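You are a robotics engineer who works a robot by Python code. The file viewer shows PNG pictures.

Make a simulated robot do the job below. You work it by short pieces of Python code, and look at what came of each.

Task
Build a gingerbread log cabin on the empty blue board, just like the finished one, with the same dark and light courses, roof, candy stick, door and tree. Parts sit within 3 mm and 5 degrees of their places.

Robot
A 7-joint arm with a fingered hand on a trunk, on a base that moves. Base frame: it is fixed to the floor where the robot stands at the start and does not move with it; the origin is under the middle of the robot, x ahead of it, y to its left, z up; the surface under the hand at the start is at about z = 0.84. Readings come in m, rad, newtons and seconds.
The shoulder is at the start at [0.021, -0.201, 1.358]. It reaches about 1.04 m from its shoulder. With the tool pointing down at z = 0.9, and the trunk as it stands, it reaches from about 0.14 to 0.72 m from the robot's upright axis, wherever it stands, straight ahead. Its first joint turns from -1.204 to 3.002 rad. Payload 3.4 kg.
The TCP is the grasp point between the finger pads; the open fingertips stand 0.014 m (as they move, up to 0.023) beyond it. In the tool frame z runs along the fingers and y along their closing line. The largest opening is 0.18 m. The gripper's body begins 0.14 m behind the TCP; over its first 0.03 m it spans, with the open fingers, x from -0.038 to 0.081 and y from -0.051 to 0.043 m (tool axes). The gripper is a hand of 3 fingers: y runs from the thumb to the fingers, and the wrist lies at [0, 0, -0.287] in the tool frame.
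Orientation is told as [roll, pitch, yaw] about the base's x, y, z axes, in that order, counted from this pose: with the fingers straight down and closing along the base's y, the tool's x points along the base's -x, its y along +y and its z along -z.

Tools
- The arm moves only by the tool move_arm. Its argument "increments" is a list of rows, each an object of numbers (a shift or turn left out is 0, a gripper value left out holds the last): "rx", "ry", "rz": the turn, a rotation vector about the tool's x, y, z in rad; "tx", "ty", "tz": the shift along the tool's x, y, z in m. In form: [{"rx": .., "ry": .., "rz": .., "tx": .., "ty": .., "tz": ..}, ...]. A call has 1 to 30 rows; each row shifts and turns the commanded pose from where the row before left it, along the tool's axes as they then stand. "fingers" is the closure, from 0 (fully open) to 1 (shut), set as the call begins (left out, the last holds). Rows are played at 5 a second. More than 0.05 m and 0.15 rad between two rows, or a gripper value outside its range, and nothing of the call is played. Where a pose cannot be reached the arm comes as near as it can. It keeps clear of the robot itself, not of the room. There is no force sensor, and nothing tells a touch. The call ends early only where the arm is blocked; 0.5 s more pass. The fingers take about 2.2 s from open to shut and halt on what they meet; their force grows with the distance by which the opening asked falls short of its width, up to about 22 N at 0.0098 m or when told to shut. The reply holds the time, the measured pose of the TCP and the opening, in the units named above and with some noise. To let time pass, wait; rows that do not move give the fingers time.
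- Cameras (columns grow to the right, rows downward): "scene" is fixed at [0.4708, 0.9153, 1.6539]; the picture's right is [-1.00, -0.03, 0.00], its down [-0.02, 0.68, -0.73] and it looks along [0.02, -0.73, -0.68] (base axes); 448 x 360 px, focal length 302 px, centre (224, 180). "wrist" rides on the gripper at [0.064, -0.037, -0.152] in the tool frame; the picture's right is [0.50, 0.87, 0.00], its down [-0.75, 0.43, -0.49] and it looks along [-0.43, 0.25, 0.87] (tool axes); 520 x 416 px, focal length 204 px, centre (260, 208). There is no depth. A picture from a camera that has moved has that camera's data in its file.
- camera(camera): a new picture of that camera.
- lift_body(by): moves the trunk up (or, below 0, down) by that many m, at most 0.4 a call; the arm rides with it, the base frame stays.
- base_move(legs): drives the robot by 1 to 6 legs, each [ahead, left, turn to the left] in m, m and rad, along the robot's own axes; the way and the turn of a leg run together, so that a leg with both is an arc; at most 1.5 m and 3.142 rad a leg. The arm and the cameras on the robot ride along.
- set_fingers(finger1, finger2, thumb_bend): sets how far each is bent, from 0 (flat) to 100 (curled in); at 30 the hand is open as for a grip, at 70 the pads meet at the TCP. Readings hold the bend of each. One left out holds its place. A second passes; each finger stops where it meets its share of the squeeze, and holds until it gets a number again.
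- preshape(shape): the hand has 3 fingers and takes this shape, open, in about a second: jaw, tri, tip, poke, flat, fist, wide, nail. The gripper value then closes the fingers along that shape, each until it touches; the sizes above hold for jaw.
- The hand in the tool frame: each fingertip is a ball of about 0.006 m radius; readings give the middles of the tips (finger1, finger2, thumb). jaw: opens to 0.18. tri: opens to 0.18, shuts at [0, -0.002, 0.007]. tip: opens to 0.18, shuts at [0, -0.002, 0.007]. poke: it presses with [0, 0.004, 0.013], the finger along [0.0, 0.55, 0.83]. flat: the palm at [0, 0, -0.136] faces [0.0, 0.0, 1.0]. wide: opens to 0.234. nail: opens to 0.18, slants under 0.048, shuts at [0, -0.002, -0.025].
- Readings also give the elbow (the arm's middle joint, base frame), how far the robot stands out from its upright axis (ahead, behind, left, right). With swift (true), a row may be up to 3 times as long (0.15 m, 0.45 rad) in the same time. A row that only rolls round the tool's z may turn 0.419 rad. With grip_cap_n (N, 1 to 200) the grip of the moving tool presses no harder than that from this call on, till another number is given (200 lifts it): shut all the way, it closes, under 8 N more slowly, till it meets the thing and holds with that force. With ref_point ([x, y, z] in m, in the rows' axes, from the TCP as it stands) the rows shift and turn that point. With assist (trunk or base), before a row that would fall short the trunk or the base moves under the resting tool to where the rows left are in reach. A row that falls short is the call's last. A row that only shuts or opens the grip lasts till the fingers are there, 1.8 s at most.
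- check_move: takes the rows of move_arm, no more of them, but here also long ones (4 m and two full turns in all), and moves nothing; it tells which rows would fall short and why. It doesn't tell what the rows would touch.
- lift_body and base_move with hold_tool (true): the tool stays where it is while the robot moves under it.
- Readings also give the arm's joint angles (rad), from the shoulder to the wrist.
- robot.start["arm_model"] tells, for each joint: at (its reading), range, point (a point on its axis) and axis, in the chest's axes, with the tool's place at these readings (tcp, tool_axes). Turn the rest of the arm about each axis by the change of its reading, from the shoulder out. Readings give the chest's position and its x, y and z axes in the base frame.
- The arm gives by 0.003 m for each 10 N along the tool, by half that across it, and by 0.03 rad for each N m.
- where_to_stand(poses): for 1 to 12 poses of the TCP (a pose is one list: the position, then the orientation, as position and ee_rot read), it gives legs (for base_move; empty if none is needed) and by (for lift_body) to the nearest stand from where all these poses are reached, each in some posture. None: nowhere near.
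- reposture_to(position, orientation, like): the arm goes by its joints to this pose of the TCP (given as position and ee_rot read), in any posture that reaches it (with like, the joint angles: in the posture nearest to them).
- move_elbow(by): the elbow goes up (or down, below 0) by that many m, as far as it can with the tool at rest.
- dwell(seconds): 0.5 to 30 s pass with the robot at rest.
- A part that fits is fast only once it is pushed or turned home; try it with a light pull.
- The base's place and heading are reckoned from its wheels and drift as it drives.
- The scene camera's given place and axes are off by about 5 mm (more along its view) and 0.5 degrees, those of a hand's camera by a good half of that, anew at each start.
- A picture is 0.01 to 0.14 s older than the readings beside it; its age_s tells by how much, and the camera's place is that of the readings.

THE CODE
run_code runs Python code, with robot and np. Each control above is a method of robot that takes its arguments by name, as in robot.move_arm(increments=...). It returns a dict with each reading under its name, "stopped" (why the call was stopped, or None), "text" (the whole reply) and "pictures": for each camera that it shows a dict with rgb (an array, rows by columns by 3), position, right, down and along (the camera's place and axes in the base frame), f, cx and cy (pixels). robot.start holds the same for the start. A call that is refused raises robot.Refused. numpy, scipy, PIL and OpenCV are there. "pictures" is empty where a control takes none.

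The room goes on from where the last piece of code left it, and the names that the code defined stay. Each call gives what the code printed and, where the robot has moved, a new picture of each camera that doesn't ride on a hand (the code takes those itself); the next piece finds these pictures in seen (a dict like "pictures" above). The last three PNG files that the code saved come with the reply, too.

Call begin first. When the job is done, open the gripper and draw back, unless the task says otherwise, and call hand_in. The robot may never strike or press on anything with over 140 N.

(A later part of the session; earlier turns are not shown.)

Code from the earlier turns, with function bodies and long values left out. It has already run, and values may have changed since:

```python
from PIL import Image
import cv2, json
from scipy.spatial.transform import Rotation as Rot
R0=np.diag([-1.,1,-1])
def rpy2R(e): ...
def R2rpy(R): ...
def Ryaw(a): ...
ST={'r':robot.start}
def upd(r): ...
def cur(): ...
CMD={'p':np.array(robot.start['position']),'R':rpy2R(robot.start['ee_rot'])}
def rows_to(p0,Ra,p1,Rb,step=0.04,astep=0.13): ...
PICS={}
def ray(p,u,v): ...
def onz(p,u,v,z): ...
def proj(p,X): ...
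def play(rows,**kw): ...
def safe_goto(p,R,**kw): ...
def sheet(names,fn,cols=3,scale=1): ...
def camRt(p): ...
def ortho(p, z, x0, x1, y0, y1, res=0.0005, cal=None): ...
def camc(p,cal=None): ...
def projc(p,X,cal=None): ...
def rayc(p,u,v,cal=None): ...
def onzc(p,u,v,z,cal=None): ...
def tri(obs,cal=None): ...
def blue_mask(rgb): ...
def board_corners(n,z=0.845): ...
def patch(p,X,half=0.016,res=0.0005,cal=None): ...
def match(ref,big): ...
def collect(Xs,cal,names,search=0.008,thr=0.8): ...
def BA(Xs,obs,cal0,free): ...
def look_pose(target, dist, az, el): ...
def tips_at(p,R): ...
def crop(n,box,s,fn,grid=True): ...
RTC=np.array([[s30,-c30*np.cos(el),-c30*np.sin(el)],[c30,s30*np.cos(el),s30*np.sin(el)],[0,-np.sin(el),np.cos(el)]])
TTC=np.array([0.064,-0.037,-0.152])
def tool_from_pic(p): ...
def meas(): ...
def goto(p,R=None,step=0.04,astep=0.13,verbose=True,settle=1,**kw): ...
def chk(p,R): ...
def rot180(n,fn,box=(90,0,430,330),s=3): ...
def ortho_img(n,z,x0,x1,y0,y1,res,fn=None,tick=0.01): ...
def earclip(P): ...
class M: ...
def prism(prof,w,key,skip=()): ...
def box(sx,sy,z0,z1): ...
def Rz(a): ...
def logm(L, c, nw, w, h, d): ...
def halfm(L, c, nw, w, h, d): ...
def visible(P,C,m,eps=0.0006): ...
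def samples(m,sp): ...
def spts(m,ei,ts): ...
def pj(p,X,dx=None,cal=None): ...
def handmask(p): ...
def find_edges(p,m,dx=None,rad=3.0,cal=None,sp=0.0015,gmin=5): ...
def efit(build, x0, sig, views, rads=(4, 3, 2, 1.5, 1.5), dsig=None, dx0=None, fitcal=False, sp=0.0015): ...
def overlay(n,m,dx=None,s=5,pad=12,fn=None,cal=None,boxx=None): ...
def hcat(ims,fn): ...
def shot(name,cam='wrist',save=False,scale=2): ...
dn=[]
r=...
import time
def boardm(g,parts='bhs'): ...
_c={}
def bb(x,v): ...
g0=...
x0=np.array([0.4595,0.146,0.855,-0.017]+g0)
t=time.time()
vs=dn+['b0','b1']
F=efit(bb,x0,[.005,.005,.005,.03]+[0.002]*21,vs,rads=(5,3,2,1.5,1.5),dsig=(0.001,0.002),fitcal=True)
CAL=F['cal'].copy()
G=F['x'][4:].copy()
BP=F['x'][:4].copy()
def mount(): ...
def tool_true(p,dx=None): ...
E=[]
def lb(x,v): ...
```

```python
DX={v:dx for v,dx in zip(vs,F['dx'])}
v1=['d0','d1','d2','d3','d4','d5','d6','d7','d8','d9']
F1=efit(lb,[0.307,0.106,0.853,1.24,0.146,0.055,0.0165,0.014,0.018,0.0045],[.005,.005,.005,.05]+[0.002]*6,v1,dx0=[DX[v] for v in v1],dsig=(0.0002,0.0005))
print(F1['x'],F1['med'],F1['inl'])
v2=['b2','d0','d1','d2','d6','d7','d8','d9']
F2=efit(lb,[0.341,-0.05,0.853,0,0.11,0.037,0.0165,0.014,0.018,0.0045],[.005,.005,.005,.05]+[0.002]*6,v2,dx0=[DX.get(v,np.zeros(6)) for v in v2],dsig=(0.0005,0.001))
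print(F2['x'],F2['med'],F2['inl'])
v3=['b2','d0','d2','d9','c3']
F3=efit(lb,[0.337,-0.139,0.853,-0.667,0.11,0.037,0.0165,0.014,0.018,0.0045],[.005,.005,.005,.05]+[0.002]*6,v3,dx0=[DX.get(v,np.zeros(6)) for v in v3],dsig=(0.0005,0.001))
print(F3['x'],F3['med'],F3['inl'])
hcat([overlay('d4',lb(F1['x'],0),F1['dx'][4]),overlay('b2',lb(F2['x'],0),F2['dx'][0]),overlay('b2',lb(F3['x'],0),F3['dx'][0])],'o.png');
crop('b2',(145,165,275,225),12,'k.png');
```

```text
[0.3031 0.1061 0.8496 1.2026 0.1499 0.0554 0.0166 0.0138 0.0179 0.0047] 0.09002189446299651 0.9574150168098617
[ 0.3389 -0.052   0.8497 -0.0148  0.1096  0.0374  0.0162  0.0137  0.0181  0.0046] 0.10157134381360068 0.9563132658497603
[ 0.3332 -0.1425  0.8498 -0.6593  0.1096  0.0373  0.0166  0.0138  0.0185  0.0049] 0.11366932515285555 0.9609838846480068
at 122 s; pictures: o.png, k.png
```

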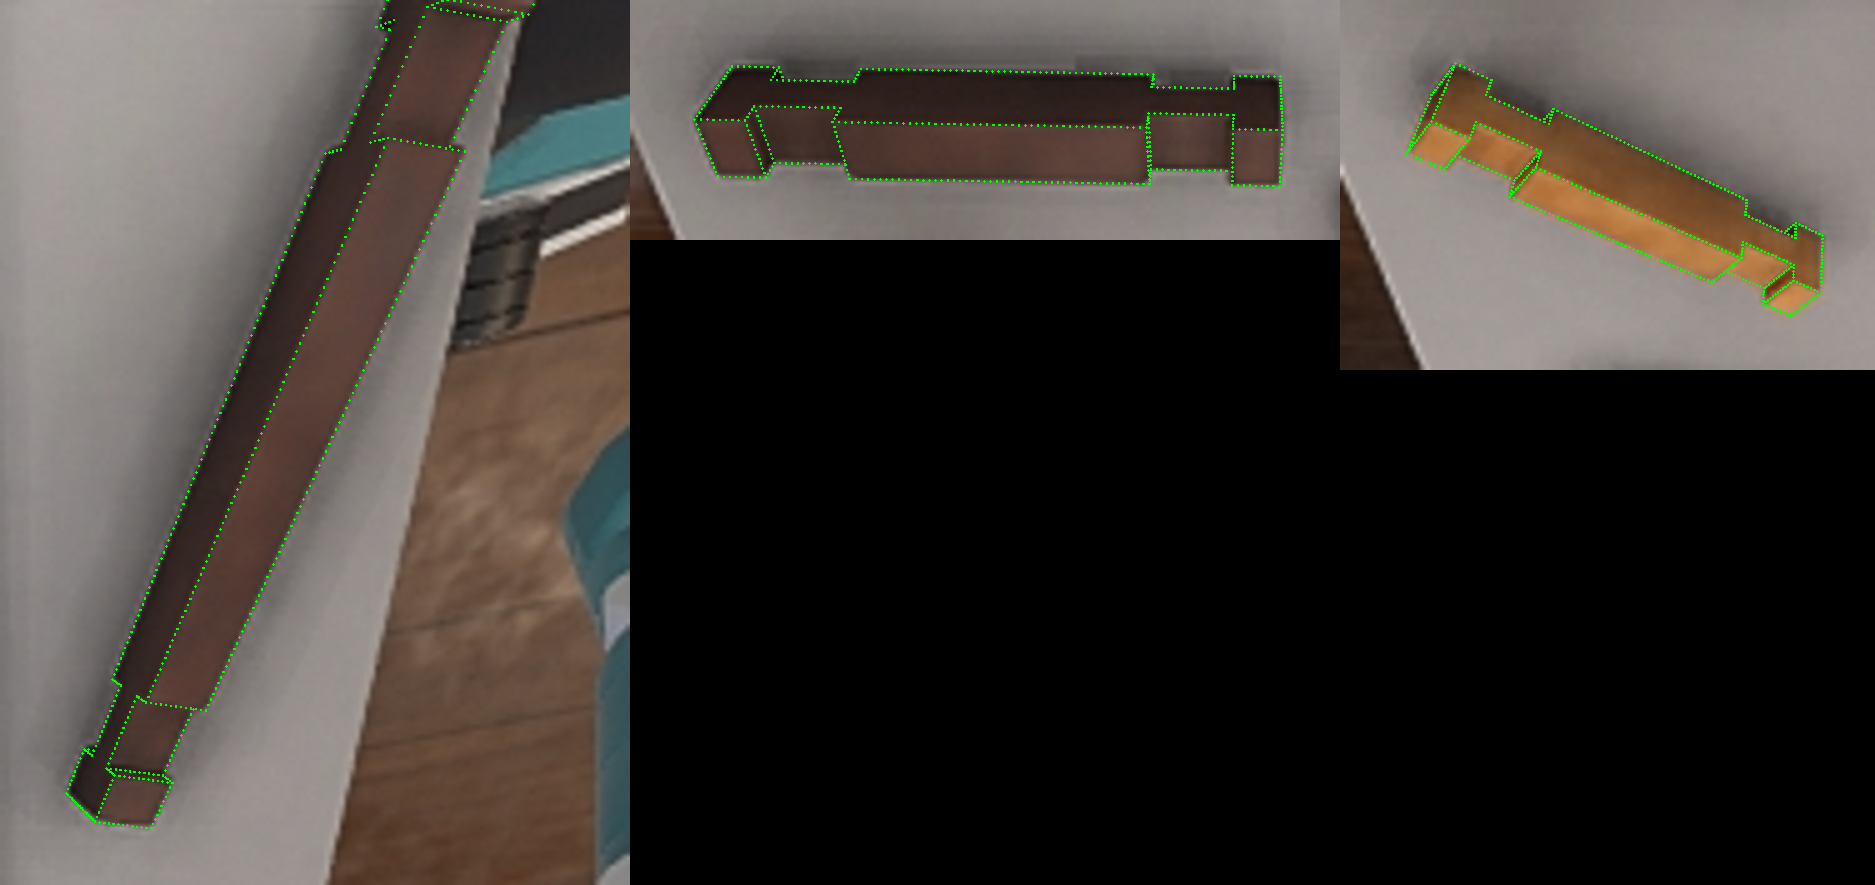

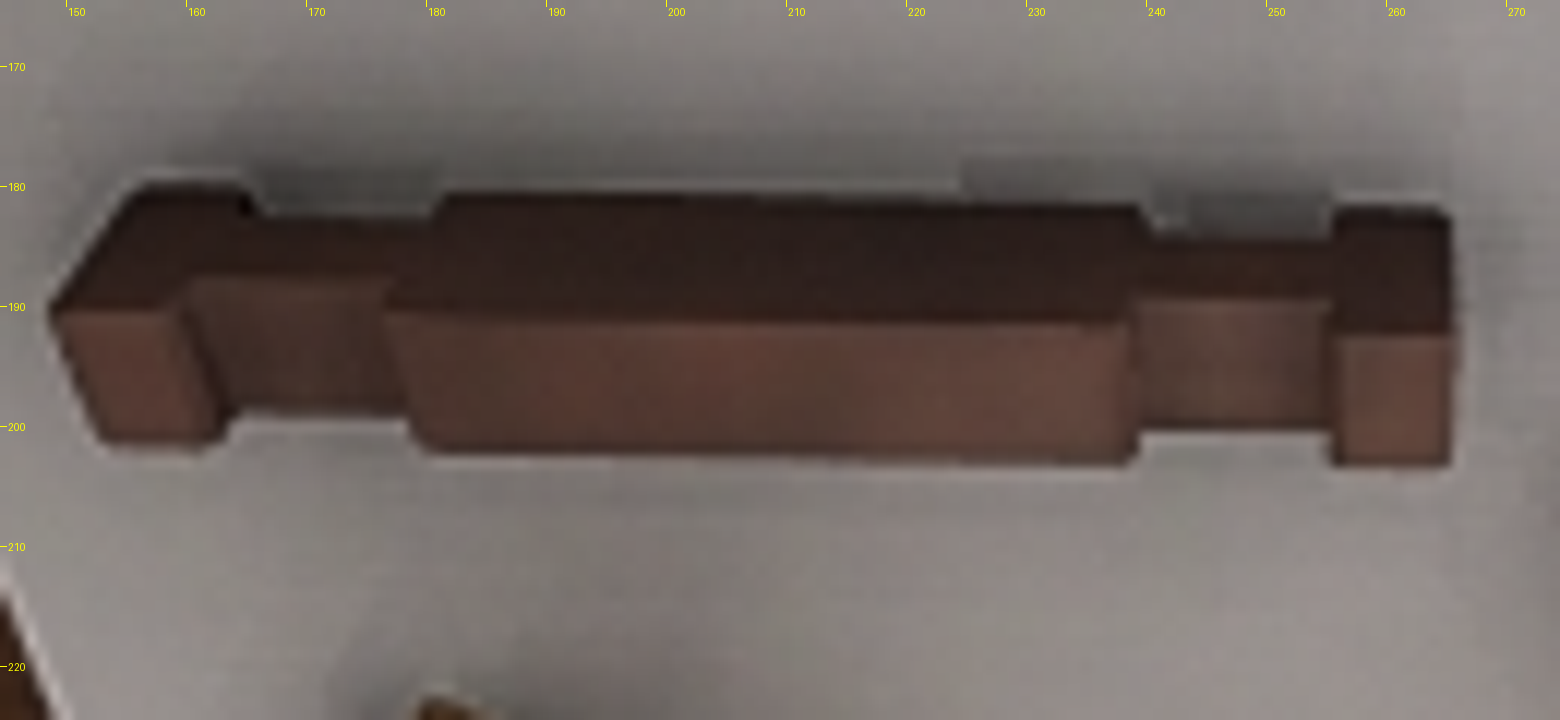

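```python
ZT=0.8407
s=PICS['s1']
def sc(u,v,z=ZT+0.018): return onzc(s,110+u/5-.5,90+v/5-.5,z)
raw=dict(LD1=((850,438),(800,567)),LD2=((487,685),(605,845)),LD3=((835,918),(610,998)),LL1=((835,637),(855,812)),LL2=((675,698),(787,870)),LL3=((492,900),(458,1140)),LL4=((258,903),(230,1148)),
 SD1=((703,362),(830,364)),SD2=((683,207),(793,224)),SD3=((686,149),(792,146)),SD4=((583,128),(598,188)),SL1=((625,276),(670,348)),SL2=((717,275),(817,318)))
PARTS={}
for k,(a,b) in raw.items():
    A,B=sc(*a),sc(*b); PARTS[k]=np.r_[(A+B)[:2]/2,np.arctan2(*(B-A)[[1,0]])]; print(k,PARTS[k],np.linalg.norm(A-B))
print('LD4 end',sc(388,1128),sc(325,1345))
for k,(u,v,z) in dict(G1=(527,240,0.89),G2=(395,80,0.89),tree=(484,150,0.89),door=(783,75,0.885),R1=(425,405,0.86),R2=(345,252,0.86)).items(): print(k,sc(u,v,z))
for k,P in PARTS.items():
    t=chk([P[0],P[1],0.857],Ryaw(0)); print(k,t[:330].replace('\n',' | '))
for P in [(0.62,0.66),(0.27,-0.48),(0.7,-0.42),(0.58,-0.3),(0.74,0.06),(0.7,-0.18)]:
    print(P,chk([P[0],P[1],0.857],Ryaw(0))[:400].replace('\n',' | '))
```

```text
LD1 [0.3031 0.1134 1.2211] 0.14615513913652092
LD2 [0.504  0.3534 2.1603] 0.1429790029711442
LD3 [0.3954 0.4837 0.3854] 0.14013630407967437
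LL1 [0.3103 0.3156 1.5599] 0.13908535802570163
LL2 [0.3878 0.3639 2.0408] 0.1408746091588442
LL3 [0.5341 0.5207 1.5102] 0.13864693884284585
LL4 [0.661  0.5274 1.6477] 0.14036806607184862
SD1 [ 0.337  -0.0447 -3.1372] 0.10424798762135319
SD2 [ 0.3496 -0.2576  2.8998] 0.10335128830409078
SD3 [ 0.3421 -0.3752 -3.0601] 0.10474298984078016
SD4 [ 0.4878 -0.3533  1.7246] 0.10878563701934761
SL1 [ 0.4348 -0.1114  1.9342] 0.10594553320378876
SL2 [ 0.3313 -0.1353  2.5221] 0.10136620178980789
LD4 end [0.5753 0.5849 0.8587] [0.5932 0.6867 0.8587]
G1 [ 0.5397 -0.1685  0.89  ]
G2 [ 0.6861 -0.4411  0.89  ]
tree [ 0.5875 -0.313   0.89  ]
door [ 0.2944 -0.4715  0.885 ]
R1 [0.6123 0.0171 0.86  ]
R2 [ 0.7046 -0.1878  0.86  ]
LD1 every row is in reach | fingertips at the last pose, as now bent (base frame): [[0.182, 0.181, 0.871], [0.422, 0.181, 0.873], [0.302, -0.026, 0.873]]
LD2 would fall short: row 5, 6 (row 5: joint 2 at its end (1 is at the shoulder); short by 0.012 m and 0.07 rad; no clear posture reaches the last pose from here; it does with the base 0.071 m ahead and 0.071 to the left; it does with the tool turned by [0.524, 0.0, 0.0] rad about the base axes; with assist the robot looks for a pla
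LD3 would fall short: row 4, 5, 6 (row 4: joint 2 at its end (1 is at the shoulder); short by 0.032 m and 0.122 rad; no clear posture reaches the last pose from here; it does with the base 0.141 m ahead and 0.141 to the left; with assist the robot looks for a place from which the rows are in reach) | fingertips at the last pose, as no
LL1 every row is in reach | fingertips at the last pose, as now bent (base frame): [[0.19, 0.384, 0.87], [0.43, 0.383, 0.872], [0.309, 0.176, 0.872]]
LL2 would fall short: row 6 (row 6: joint 2 at its end (1 is at the shoulder); short by 0.031 m and 0.175 rad; no clear posture reaches the last pose from here; it does with the base 0.071 m ahead and 0.071 to the left; it does with the tool turned by [0.262, 0.0, 0.0] rad about the base axes; with assist the robot looks for a place
LL3 would fall short: row 3, 4, 5, 6 (row 3: joint 2 at its end (1 is at the shoulder); short by 0.013 m and 0.052 rad; no clear posture reaches the last pose from here; it does with the base 0.0 m ahead and 0.2 to the left and the trunk moved by -0.3; with assist the robot looks for a place from which the rows are in reach) | fingert
LL4 would fall short: row 3, 4, 5, 6 (row 3: joint 2 at its end (1 is at the shoulder); short by 0.044 m and 0.14 rad; no clear posture reaches the last pose from here; it does with the base 0.212 m ahead and 0.212 to the left and the trunk moved by -0.15; with assist the robot looks for a place from which the rows are in reach) | fin
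SD1 every row is in reach | fingertips at the last pose, as now bent (base frame): [[0.216, 0.023, 0.872], [0.456, 0.023, 0.873], [0.335, -0.184, 0.873]]
SD2 every row is in reach | fingertips at the last pose, as now bent (base frame): [[0.228, -0.19, 0.873], [0.468, -0.19, 0.875], [0.348, -0.397, 0.874]]
SD3 every row is in reach | fingertips at the last pose, as now bent (base frame): [[0.22, -0.307, 0.874], [0.46, -0.308, 0.875], [0.34, -0.514, 0.875]]
SD4 every row is in reach | fingertips at the last pose, as now bent (base frame): [[0.366, -0.286, 0.874], [0.606, -0.286, 0.875], [0.486, -0.493, 0.875]]
SL1 every row is in reach | fingertips at the last pose, as now bent (base frame): [[0.314, -0.044, 0.873], [0.554, -0.044, 0.874], [0.433, -0.251, 0.874]]
SL2 every row is in reach | fingertips at the last pose, as now bent (base frame): [[0.21, -0.067, 0.873], [0.45, -0.068, 0.874], [0.33, -0.275, 0.874]]
(0.62, 0.66) would fall short: row 3, 4, 5, 6 (row 3: joint 2 at its end (1 is at the shoulder); short by 0.095 m and 0.262 rad; no clear posture reaches the last pose from here; it does with the base 0.318 m ahead and 0.318 to the left; with assist the robot looks for a place from which the rows are in reach) | fingertips at the last pose, as now bent (base frame): [[0.5, 0.727, 0.869], [0.74, 0.727, 0.87], [0.
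(0.27, -0.48) every row is in reach | fingertips at the last pose, as now bent (base frame): [[0.148, -0.412, 0.874], [0.388, -0.412, 0.876], [0.268, -0.619, 0.876]]
(0.7, -0.42) every row is in reach | fingertips at the last pose, as now bent (base frame): [[0.578, -0.353, 0.875], [0.818, -0.353, 0.876], [0.698, -0.56, 0.876]]
(0.58, -0.3) every row is in reach | fingertips at the last pose, as now bent (base frame): [[0.458, -0.233, 0.874], [0.698, -0.233, 0.875], [0.578, -0.44, 0.875]]
(0.74, 0.06) would fall short: row 6 (row 6: the arm is stretched; short by 0.05 m and 0.227 rad; the last pose is in reach with the trunk moved by -0.15 m; with assist the robot looks for a place from which the rows are in reach) | fingertips at the last pose, as now bent (base frame): [[0.619, 0.127, 0.872], [0.859, 0.127, 0.873], [0.739, -0.08, 0.873]]
(0.7, -0.18) every row is in reach | fingertips at the last pose, as now bent (base frame): [[0.579, -0.113, 0.873], [0.819, -0.113, 0.875], [0.698, -0.32, 0.875]]
at 122 s; pictures: scene
```

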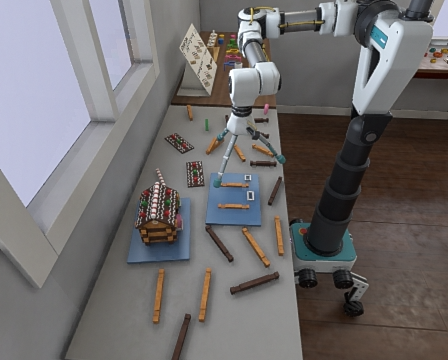

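```python
upd(robot.preshape(shape='jaw'))
goto([0.42,-0.02,1.06],Ryaw(-0.52),fingers=0.3)
def rebase():
    upd(robot.dwell(seconds=0.5)); CMD['p'],CMD['R']=meas()
r=upd(robot.base_move(legs=[[0.0,0.45,0.0]])); print(r['text'])
rebase(); print(CMD)
shot('e0',save=True)
for P in [(0.585,0.655),(0.661,0.527),(0.35,-0.258),(0.46,0.146)]:
    print(P,chk([P[0],P[1],0.857],Ryaw(0))[:400].replace('\n',' | '))
```

```text
at [ 0.4188 -0.0209  1.0601] err mm [-1.2 -0.9  0.1] rot err [-0.27 -0.24  0.06] w 0.1264
clock: 129.0
position: [0.4221, 0.4292, 1.0604]
ee_rot: [-0.003, -0.008, -0.517]
width: 0.1264
shape: jaw
bend: [42.0, 42.0, 42.0]
fingertips: [[0.0601, 0.0338, 0.0078], [-0.0597, 0.0343, 0.0065], [0.0004, -0.0687, 0.0081]]
joint angles: [1.599, 0.569, -1.667, 2.267, 1.529, -1.501, 0.649]
elbow: [0.3685, 0.0701, 1.3764]
trunk travel left (down, up): [-0.477, 0.065]
robot x, y, heading: [0.0002, 0.4486, 0.003]
stands out: [0.508, 0.262, 0.254, 0.45]
chest position: [0.0072, 0.4482, 1.3699]
chest axes: [[1.0, 0.0042, -0.0049], [-0.0042, 1.0, 0.0001], [0.0049, -0.0001, 1.0]]
{'p': array([0.4234, 0.4311, 1.0598]), 'R': array([[-0.87  ,  0.493 ,  0.0046],
       [ 0.4929,  0.8701, -0.0052],
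       [-0.0066, -0.0023, -1.    ]])}
(0.585, 0.655) every row is in reach | fingertips at the last pose, as now bent (base frame): [[0.525, 0.686, 0.85], [0.645, 0.686, 0.85], [0.585, 0.583, 0.849]]
(0.661, 0.527) every row is in reach | fingertips at the last pose, as now bent (base frame): [[0.601, 0.558, 0.85], [0.721, 0.558, 0.85], [0.66, 0.455, 0.849]]
(0.35, -0.258) every row is in reach | fingertips at the last pose, as now bent (base frame): [[0.289, -0.226, 0.851], [0.409, -0.227, 0.851], [0.349, -0.329, 0.85]]
(0.46, 0.146) every row is in reach | fingertips at the last pose, as now bent (base frame): [[0.399, 0.177, 0.851], [0.519, 0.177, 0.851], [0.459, 0.074, 0.85]]
at 129 s; pictures: scene, e0.png
```

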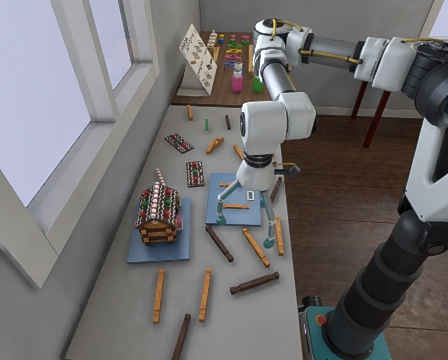

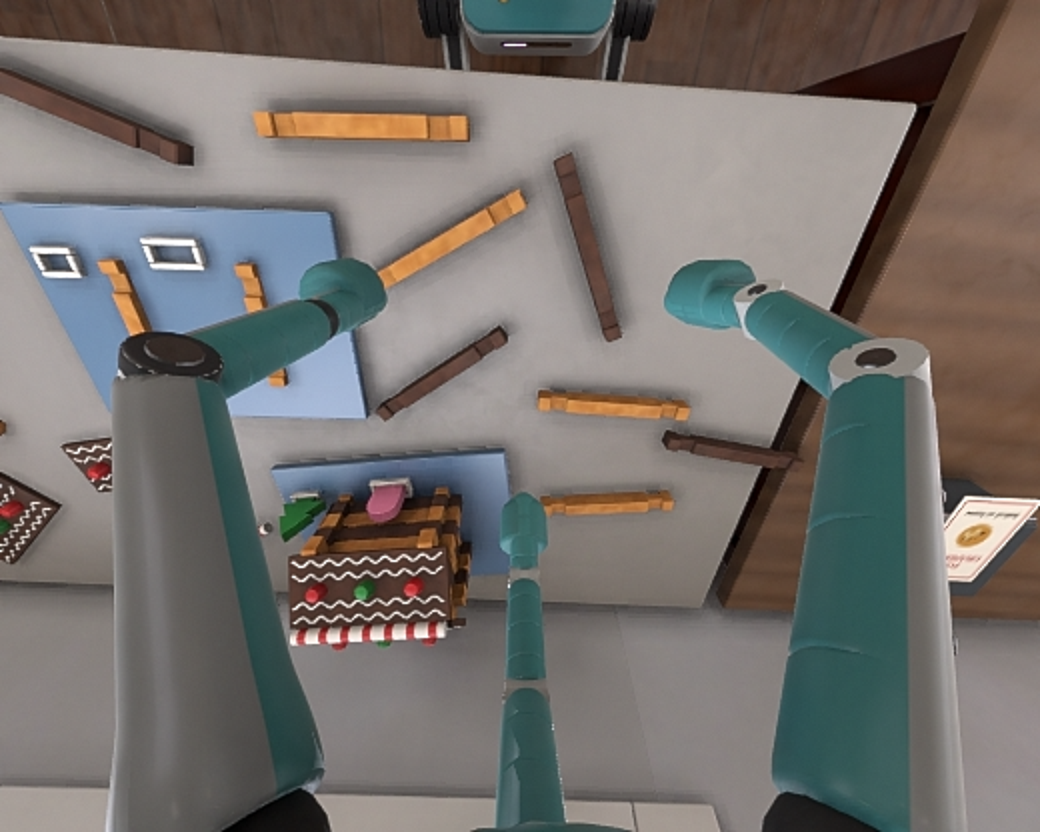

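```python
CL,CS=0.0553,0.0372
MOD={'L':logm(0.150,CL,0.0165,0.0138,0.018,0.0046),'S':logm(0.1097,CS,0.0165,0.0138,0.018,0.0046)}
G[-1]=0.012
BOARD=boardm(G)
PLACED=[]   # (name, model, R, t) in the board's frame
def struct():
    m=BOARD
    for n,mm,R,t in PLACED: m=m+mm.tf(R,t)
    return m
def pose6(x): return Rot.from_rotvec([x[4],x[5],0]).as_matrix()@Rz(x[3]),np.array(x[:3])
def fit_board(views,rads=(7,5,3,2,1.5,1.5),guess=None):
    global BP
    S=struct(); g=BP if guess is None else guess
    F=efit(lambda x,v:S.tf(Rz(x[3]),x[:3]),g,[.01,.01,.002,.05],views,rads=rads,dsig=(0.0006,0.001))
    print('board',F['x'],'moved mm',((F['x']-BP)*1000).round(1),'med',round(F['med'],3),'inl',round(F['inl'],2),F['n'])
    if F['inl']>0.65: BP=F['x'].copy()
    return F
def fit_loose(m,g,views,z,rads=(7,5,3,2,1.5,1.5),zs=0.001):
    F=efit(lambda x,v:m.tf(Rz(x[3]),x[:3]),[g[0],g[1],z,g[2]],[.01,.01,zs,.1],views,rads=rads,dsig=(0.0003,0.0005))
    return F
F=fit_board(['e0'])
ims=[overlay('e0',struct().tf(Rz(BP[3]),BP[:3]),F['dx'][0],s=3)]
PARTS['LD4']=np.array([0.587,0.652,1.40])
for k in ['LD2','LD3','LD4','LL1','LL2','LL3','LL4']:
    g=PARTS[k]-[0,0.006,0]
    F=fit_loose(MOD['L'],g,['e0'],ZT+0.009); print(k,F['x'],round(F['med'],2),round(F['inl'],2))
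    PARTS[k]=F['x'][[0,1,3]]
m=struct().tf(Rz(BP[3]),BP[:3])
for k in ['LD2','LD3','LD4','LL1','LL2','LL3','LL4']: m=m+MOD['L'].tf(Rz(PARTS[k][2]),np.r_[PARTS[k][:2],ZT+0.009])
overlay('e0',m,s=3,fn='o.png');
for k in ['LD1','SD1','SD2','SD3','SD4','SL1','SL2']: PARTS[k]=PARTS[k]+[0.001,-0.007,0]
```

```text
board [ 0.465   0.1453  0.8543 -0.0078] moved mm [ 4.9 -1.1  0.2  3.4] med 0.168 inl 0.85 760
LD2 [0.5116 0.3516 0.8495 2.1744] 0.09 0.9
LD3 [0.4007 0.4857 0.8499 0.3833] 0.25 0.77
LD4 [0.593  0.6469 0.8496 1.3902] 0.21 0.68
LL1 [0.3153 0.3131 0.8494 1.5703] 0.21 0.89
LL2 [0.3878 0.3592 0.8499 1.9412] 0.43 0.67
LL3 [0.5415 0.5226 0.8494 1.5094] 0.15 0.92
LL4 [0.6568 0.5284 0.8496 1.6442] 0.27 0.82
at 129 s; pictures: o.png
```

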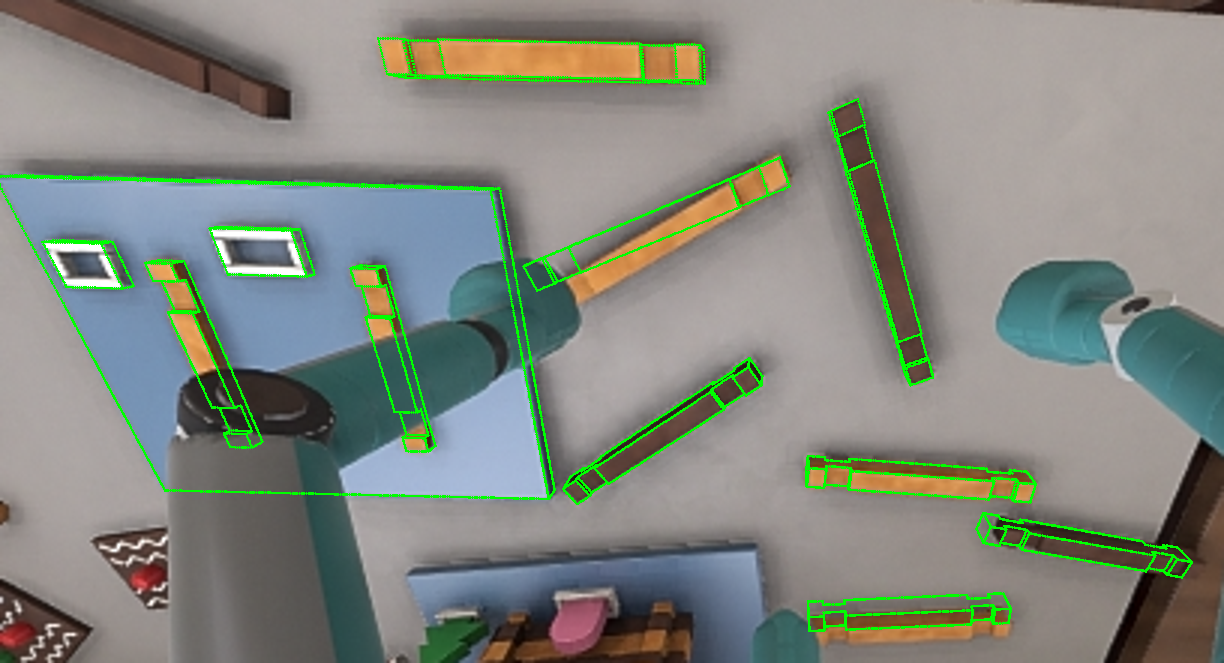

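```python
def cmask(p,kind):
    f=p['rgb'].astype(float); r,g,b=f[...,0],f[...,1],f[...,2]
    if kind=='light': m=(r>1.25*g)&(g>1.3*b)&(r>70)
    elif kind=='dark': m=(r<135)&(r>1.18*g)&(g<1.3*b)&(r>15)
    elif kind=='pink': m=(r>1.35*g)&(b>1.1*g)&(r>70)
    elif kind=='green': m=(g>1.5*r)&(g>1.4*b)
    s=np.where(m,1.0,-1.0); s[handmask(p)]=0
    return s
def coarse(m,g,view,z,kind,rng=0.018,arng=0.12):
    p=PICS[view]; s=cmask(p,kind).astype(np.float32)
    from scipy.spatial import ConvexHull
    V=m.V[ConvexHull(m.V).vertices]
    cs=np.cumsum(s,1)
    def sc_(x):
        uv=pj(p,V@Rz(x[2]).T+[x[0],x[1],z]); h=cv2.convexHull((uv*8).astype(np.int32))
        x0,y0=np.maximum(uv.min(0).astype(int)-1,0); x1,y1=np.minimum(uv.max(0).astype(int)+2,[s.shape[1],s.shape[0]])
        if x1<=x0 or y1<=y0: return -1e9
        im=np.zeros((y1-y0,x1-x0),np.uint8); cv2.fillConvexPoly(im,h-np.array([x0,y0],np.int32)*8,1,shift=3)
        return float((s[y0:y1,x0:x1]*im).sum())
    x=np.array(g,float)
    for k in (1,0.3,0.1):
        C=[x+[a,b,c] for a in np.linspace(-rng,rng,7)*k for b in np.linspace(-rng,rng,7)*k for c in np.linspace(-arng,arng,7)*k]
        x=max(C,key=sc_)
    return x
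def kindof(k): return 'light' if k[1]=='L' or k[0]=='G' else 'dark'
def locate(k,views,co=True,m=None,z=None,kind=None):
    m=MOD[k[0]] if m is None else m; z=ZT+0.009 if z is None else z
    g=coarse(m,PARTS[k],views[-1],z,kind or kindof(k)) if co else PARTS[k]
    F=fit_loose(m,g,views,z,rads=(3,2,1.5,1.5))
    print(k,F['x'],'shift',((F['x'][[0,1,3]]-PARTS[k])*1000).round(1),'med',round(F['med'],2),'inl',round(F['inl'],2),F['n'])
    PARTS[k]=F['x'][[0,1,3]]; F['m']=m.tf(Rz(F['x'][3]),F['x'][:3]); return F
for k in ['LL2','LL4','LD4']: locate(k,['e0'])
def wrap(a): return (a+np.pi)%(2*np.pi)-np.pi
def yaw_now(): return R2rpy(CMD['R'])[2]
def gyaw(a,pref=0.0):
    a=wrap(a); return min([a,a-np.pi,a+np.pi],key=lambda b:abs(b-pref))
YOFF=-0.0035
def grasp_pose(k,z,pref=0.0,xoff=0.0):
    P=PARTS[k]; R=Ryaw(gyaw(P[2],pref)); c=np.array([P[0],P[1],z])
    return c-R@np.array([xoff,YOFF,0]),R
p,R=grasp_pose('LD3',0.93)
safe_goto(p+[0,0,0.08],R,fingers=0.6); safe_goto(p,R,settle=3)
shot('g'); F=locate('LD3',['g'])
p,R=grasp_pose('LD3',0.885); goto(p,R,settle=3,fingers=0.72)
shot('g2'); F=locate('LD3',['g2'],co=False); overlay('g2',F['m'],F['dx'][0],fn='o.png',pad=40);
```

```text
LL2 [0.3946 0.3623 0.8495 2.0646] shift [  6.8   3.1 123.5] med 0.06 inl 1.0 224
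LL4 [0.6708 0.5312 0.8494 1.6489] shift [13.9  2.8  4.6] med 0.16 inl 0.96 272
LD4 [0.5953 0.6587 0.8493 1.3896] shift [ 2.3 11.7 -0.6] med 0.12 inl 0.96 306
at [0.3986 0.4852 1.0101] err mm [-0.8 -3.7  0.1] rot err [-0.04  0.11  0.1 ] w 0.0721
at [0.3994 0.4866 0.93  ] err mm [-0.  -2.3  0. ] rot err [-0.04  0.11  0.1 ] w 0.0721
LD3 [0.4016 0.4829 0.85   0.3817] shift [ 0.9 -2.8 -1.6] med 0.11 inl 0.92 287
at [0.3999 0.4839 0.887 ] err mm [-0.4 -2.2  2. ] rot err [-0.04  0.11  0.19] w 0.0509
LD3 [0.4012 0.4825 0.8501 0.3847] shift [-0.4 -0.4  3. ] med 0.06 inl 0.97 297
at 134 s; pictures: scene, o.png
```

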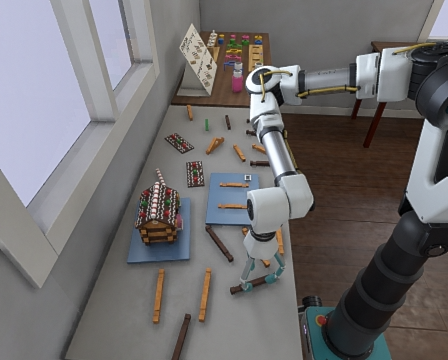

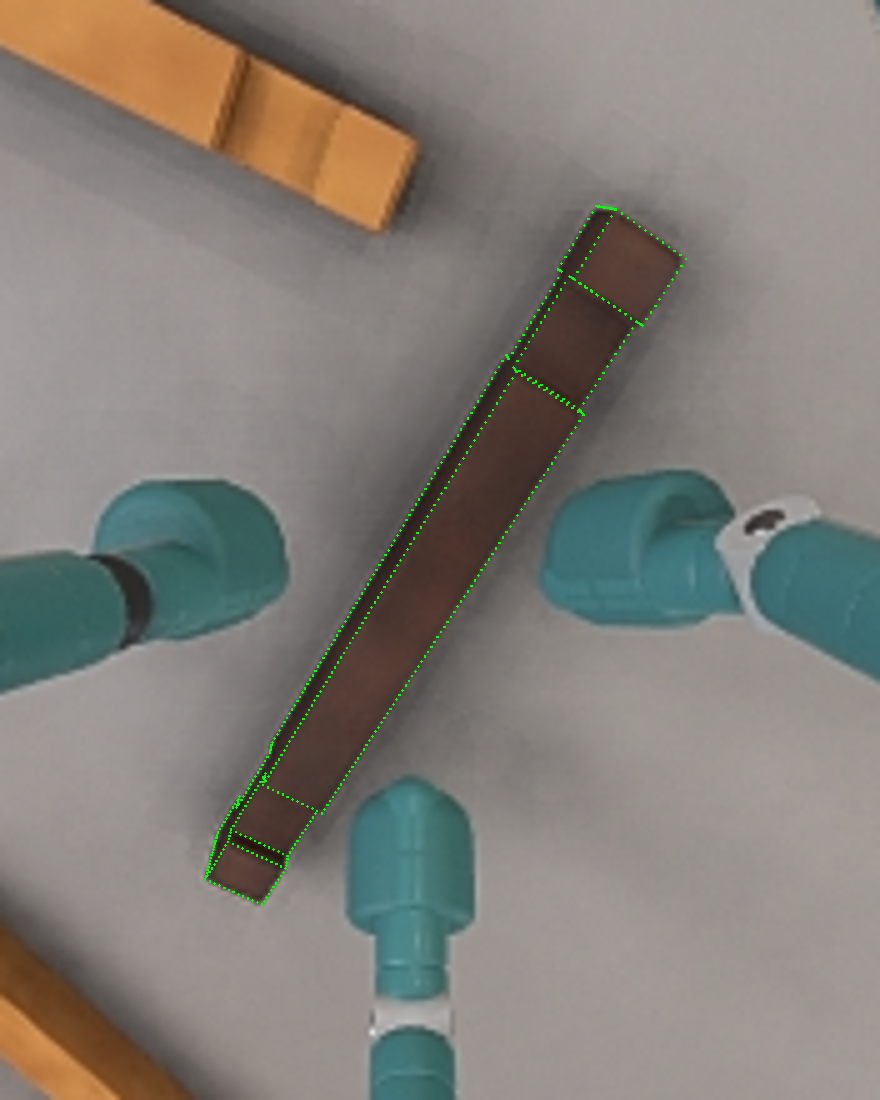

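```python
def sync(n,gain=0.6):
    p=PICS[n]; pc,Rc=tool_from_pic(p); pm=(pc+np.array(p['read']['position']))/2
    e=pm-CMD['p']; er=Rot.from_matrix(Rc@CMD['R'].T).as_rotvec()
    CMD['p']=CMD['p']+gain*e; CMD['R']=Rot.from_rotvec(er*gain*0.5).as_matrix()@CMD['R']
    return e
print(sync('g2',0.9))
def grip(f=1.0,cap=None,n=2):
    kw={} if cap is None else dict(grip_cap_n=cap)
    r=upd(robot.move_arm(increments=[{'tx':0.0}]*n,fingers=f,**kw)); return r
p,R=grasp_pose('LD3',ZT+0.0175); goto(p,R,step=0.01,settle=2,fingers=0.78)
shot('g3'); print(sync('g3',0.5))
r=grip(1.0,10); r=upd(robot.dwell(seconds=0.5)); print(r['text'])
shot('g4')
goto(CMD['p']+[0,0,0.04],step=0.01,settle=3); shot('g5'); print(ST['r']['fingertips'])
def fit_held(n,m,g,sig=(.004,.004,.003,.06,.03,.03),rads=(4,3,2,1.5,1.5)):
    pt,Rt=tool_true(PICS[n])
    def b(x,v):
        R,t=held_Rt(x); return m.tf(Rt@R,pt+Rt@t)
    F=efit(b,g,sig,[n],rads=rads); F['m']=b(F['x'],0)
    print(n,'held',(F['x'][:3]*1000).round(2),np.degrees(F['x'][3:]).round(2),'sd',(F['sd'][:3]*1000).round(2),np.degrees(F['sd'][3:]).round(2),'med',round(F['med'],2),'inl',round(F['inl'],2),F['n'])
    return F
def held_Rt(x): return Rot.from_rotvec(x[3:6]).as_matrix()@R0,np.array(x[:3])
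ims=[]
for n in['g3','g4','g5']:
    F=fit_held(n,MOD['L'],[0,YOFF,0.0085,0,0,0]); ims.append(overlay(n,F['m'],pad=25,s=4))
HELD=F['x']; hcat(ims,'o.png');
```

```text
[-0.0002 -0.0025  0.0016]
at [0.3994 0.4857 0.8582] err mm [-0.5 -0.   0. ] rot err [-0.04  0.11  0.02] w 0.0403
[ 0.0004  0.0004 -0.    ]
clock: 137.4
position: [0.3995, 0.4856, 0.858]
ee_rot: [0.0, 0.002, 0.385]
width: 0.0144
shape: jaw
bend: [70.0, 70.0, 65.0]
fingertips: [[0.0047, 0.0046, 0.0059], [-0.0049, 0.0045, 0.0054], [-0.0009, -0.0161, 0.0066]]
joint angles: [1.281, 0.368, -1.927, 2.037, 1.103, -1.306, -0.168]
elbow: [0.3745, 0.1381, 1.2554]
trunk travel left (down, up): [-0.477, 0.065]
robot x, y, heading: [0.0001, 0.4485, 0.003]
stands out: [0.451, 0.263, 0.254, 0.386]
chest position: [0.0087, 0.4439, 1.3715]
chest axes: [[1.0, 0.0042, -0.0051], [-0.0042, 1.0, 0.0026], [0.0051, -0.0026, 1.0]]
at [0.3998 0.4855 0.8975] err mm [-0.3 -0.4 -0.7] rot err [-0.04  0.08 -0.  ] w 0.0151
[[0.0048, 0.0039, 0.0067], [-0.0058, 0.0037, 0.0056], [-0.0003, -0.0167, 0.0071]]
g3 held [ 0.82 -5.    8.5 ] [-0.06 -0.59  1.14] sd [0.11 0.12 0.52] [0.42 0.49 0.12] med 0.08 inl 0.96 293
g4 held [-0.78 -6.46  7.1 ] [-3.24 -0.19  2.69] sd [0.11 0.13 0.56] [0.45 0.51 0.11] med 0.09 inl 0.92 259
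g5 held [-0.68 -7.58  7.31] [-3.68  0.39  1.46] sd [0.11 0.12 0.55] [0.46 0.49 0.1 ] med 0.09 inl 0.87 263
at 139 s; pictures: scene, o.png
```

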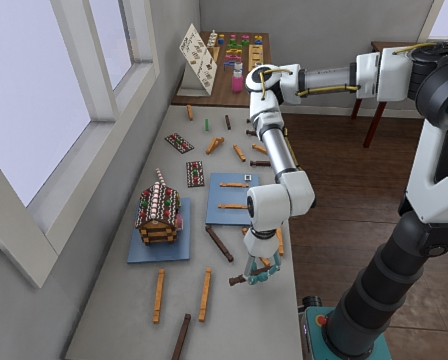

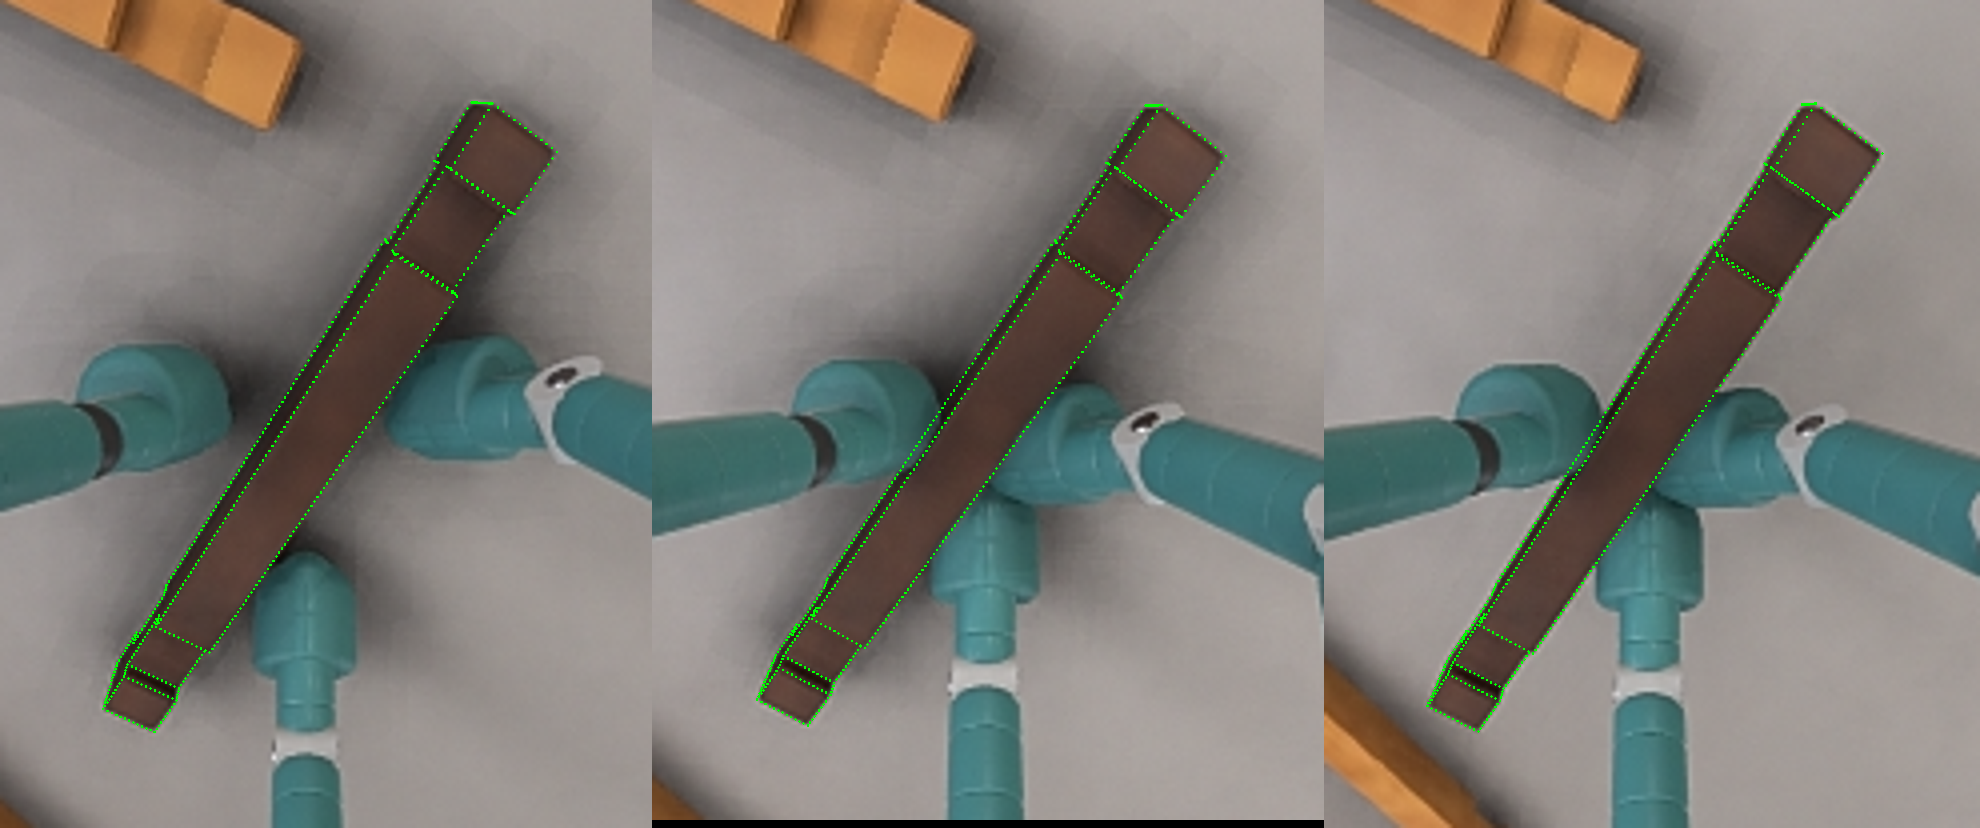

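```python
def fit_place(n,m,rads=(3,2,1.5,1.5),extra=None,quiet=False):
    global HELD
    S=struct() if extra is None else struct()+extra
    pt,Rt=tool_true(PICS[n])
    def b(x,v):
        R,t=held_Rt(x[:6]); Rb,tb=pose6(x[6:]); return m.tf(Rt@R,pt+Rt@t)+S.tf(Rb,tb)
    F=efit(b,np.r_[HELD,BP,0,0],[.002,.002,.001,.02,.02,.03]+[.004,.004,.001,.01,.002,.002],[n],rads=rads)
    x=F['x']; F['m']=b(x,0); R,t=held_Rt(x[:6]); Rb,tb=pose6(x[6:])
    F['Rl'],F['tl']=Rb.T@Rt@R,Rb.T@(pt+Rt@t-tb); F['Rb'],F['tb']=Rb,tb; F['Rt'],F['pt']=Rt,pt
    HELD=x[:6].copy()
    return F
def rel_err(F,Rd,td):
    # error of the held part against its seat, board frame
    Rd=min([Rd,Rd@Rz(np.pi)],key=lambda R:Rot.from_matrix(F['Rl']@R.T).magnitude())
    return F['tl']-td,Rot.from_matrix(F['Rl']@Rd.T).as_rotvec(),Rd
def report(n,F,Rd,td):
    e,er,_=rel_err(F,Rd,td)
    print(n,'off mm',(e*1000).round(2),'deg',np.degrees(er).round(2),'| held',(HELD[:3]*1000).round(1),np.degrees(HELD[3:]).round(1),'| brd',((F['x'][6:10]-BP)*1000).round(1),'med',round(F['med'],2),'inl',round(F['inl'],2),F['n'])
    return e,er
def corrected(F,Rd,td,gain=1.0,rgain=1.0):
    e,er,Rd=rel_err(F,Rd,td)
    Rb,tb,Rt,pt=F['Rb'],F['tb'],F['Rt'],F['pt']
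    dR=Rot.from_rotvec(-Rb@er*rgain).as_matrix(); c=Rb@F['tl']+tb
    pn=c-Rb@e*gain+dR@(pt-c); Rn=dR@Rt
    return CMD['p']+CMD['R']@Rt.T@(pn-pt), CMD['R']@Rt.T@Rn
def tool_for(Rd,td,yawpref):
    Rb,tb=Rz(BP[3]),BP[:3]; Rh,th=held_Rt(HELD)
    R=min([Rb@Rd@Rh.T,Rb@Rd@Rz(np.pi)@Rh.T],key=lambda R:abs(wrap(R2rpy(R)[2]-yawpref)))
    return Rb@td+tb-R@th,R
Rd=Rz(np.pi/2); td=np.array([CS,0,0.009]); up=np.array([0,0,1.])
goto(CMD['p']+[0,0,0.04])
p,R=tool_for(Rd,td,np.pi/2)
safe_goto(p+0.07*up,R); goto(p+0.025*up,R,settle=3)
shot('p1'); sync('p1'); F=fit_place('p1',MOD['L'],rads=(6,4,3,2,1.5,1.5)); report('p1',F,Rd,td)
overlay('p1',F['m'],fn='o.png',s=4);
```

```text
at [0.3993 0.4861 0.9382] err mm [-0.8  0.2  0. ] rot err [ 0.07  0.13 -0.  ] w 0.0157
at [0.4914 0.1435 0.9371] err mm [-2.8 -0.6 -3. ] rot err [-0.11  0.13 -0.38] w 0.0154
at [0.4944 0.1442 0.8916] err mm [ 0.2  0.1 -3.5] rot err [-0.11  0.13 -0.38] w 0.0154
p1 off mm [ 0.39  2.67 23.42] deg [-0.11 -0.29 -2.57] | held [-1.2 -8.   7.2] [-3.2  0.5  3.8] | brd [-0.4 -2.4  0.1 -2.6] med 0.16 inl 0.88 808
at 144 s; pictures: scene, o.png
```

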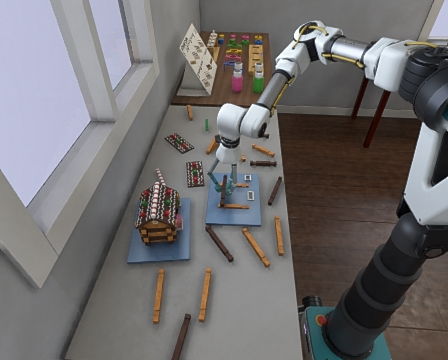

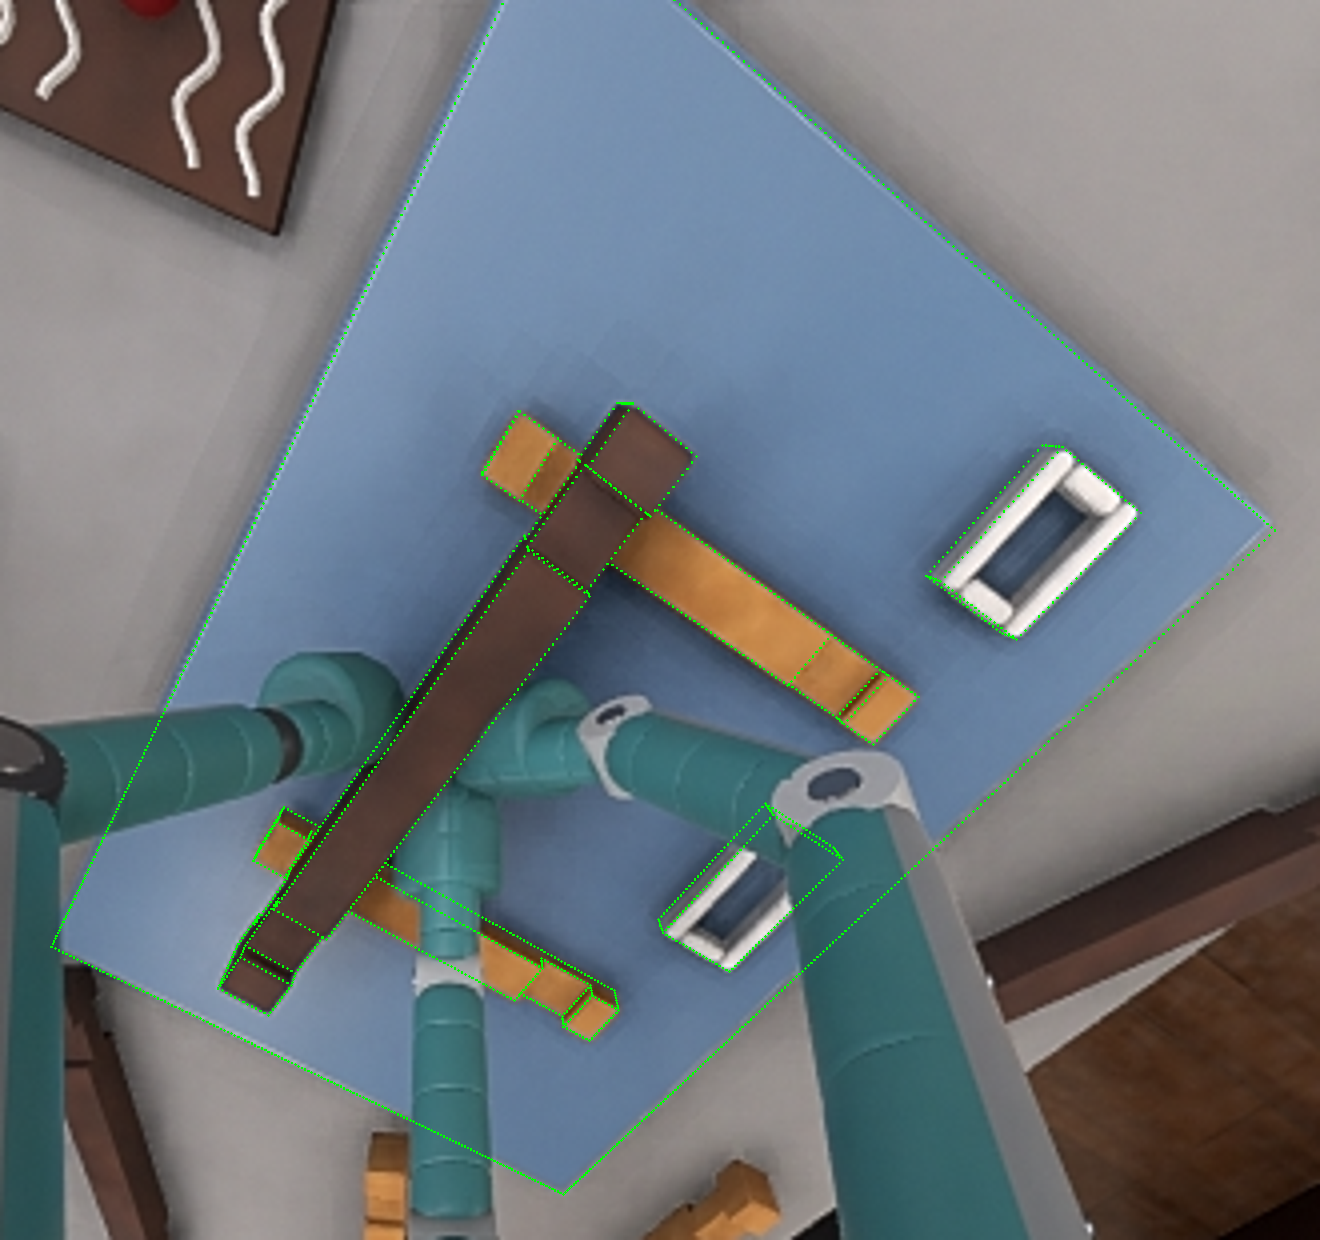

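```python
class M:
    def __init__(s,V,E,T,W=None): s.V=np.array(V,float); s.E=np.array(E,int).reshape(-1,2); s.T=np.array(T,int).reshape(-1,3); s.W=np.ones(len(s.E)) if W is None else W
    def tf(s,R,t): return M(s.V@R.T+t,s.E,s.T,s.W)
    def __add__(s,o): return M(np.vstack([s.V,o.V]),np.vstack([s.E,o.E+len(s.V)]),np.vstack([s.T,o.T+len(s.V)]),np.r_[s.W,o.W])
    def occ(s): return M(s.V,[],s.T)
    def w(s,k): return M(s.V,s.E,s.T,s.W*k)
_fe=find_edges
def find_edges(p,m,*a,**k):
    f=_fe(p,m,*a,**k)
    if f is not None: f['w']=f['w']*m.W[f['ei']]
    return f
MOD={'L':logm(0.150,CL,0.0165,0.0138,0.018,0.0046),'S':logm(0.1097,CS,0.0165,0.0138,0.018,0.0046)}
BOARD=boardm(G); BOARD.W[:12]=0.45; BOARD.W[-24:]=0.7
for i in range(2):
    upd(robot.dwell(seconds=2)); shot('p2'); F=fit_place('p2',MOD['L']); report('p2',F,Rd,td); print(ST['r']['fingertips'])
BP=F['x'][6:10].copy()
for dz in(0.015,0.009,0.009):
    p,R=corrected(F,Rd,td+dz*up); goto(p,R,settle=3,step=0.005,verbose=False)
    shot('p3'); F=fit_place('p3',MOD['L']); report('p3',F,Rd,td)
overlay('p3',F['m'],fn='o.png',s=5,boxx=(170,60,420,300));
```

```text
p2 off mm [ 0.49  2.74 23.15] deg [ 0.41 -0.65 -2.61] | held [-1.2 -8.   7.2] [-2.9 -0.   3.9] | brd [-0.5 -2.4  0.3 -2.6] med 0.13 inl 0.96 806
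[[0.0039, 0.0039, 0.006], [-0.0076, 0.0028, 0.0056], [0.0, -0.0174, 0.0082]]
p2 off mm [ 0.48  2.72 23.02] deg [ 0.54 -0.7  -2.63] | held [-1.2 -8.   7.3] [-2.8 -0.1  3.9] | brd [-0.5 -2.5  0.3 -2.7] med 0.13 inl 0.96 806
[[0.0039, 0.0039, 0.006], [-0.0076, 0.0028, 0.0056], [0.0, -0.0174, 0.0082]]
p3 off mm [ 0.11 -0.11 15.23] deg [ 0.11 -0.15  0.19] | held [-1.2 -8.   7.3] [-2.8 -0.1  3.9] | brd [ 1.5 -0.3  0.2 -1.5] med 0.14 inl 0.94 796
p3 off mm [-0.69 -0.08  9.32] deg [ 0.14 -0.22  0.13] | held [-1.2 -8.   7.3] [-2.7 -0.1  3.9] | brd [-0.7  0.7 -0.2 -0.1] med 0.13 inl 0.93 799
p3 off mm [ 0.14 -0.44  8.47] deg [-0.31  0.33  0.15] | held [-1.2 -8.   7.3] [-2.7 -0.2  3.9] | brd [ 0.3 -0.5 -0.5  0.4] med 0.14 inl 0.93 793
at 151 s; pictures: scene, o.png
```

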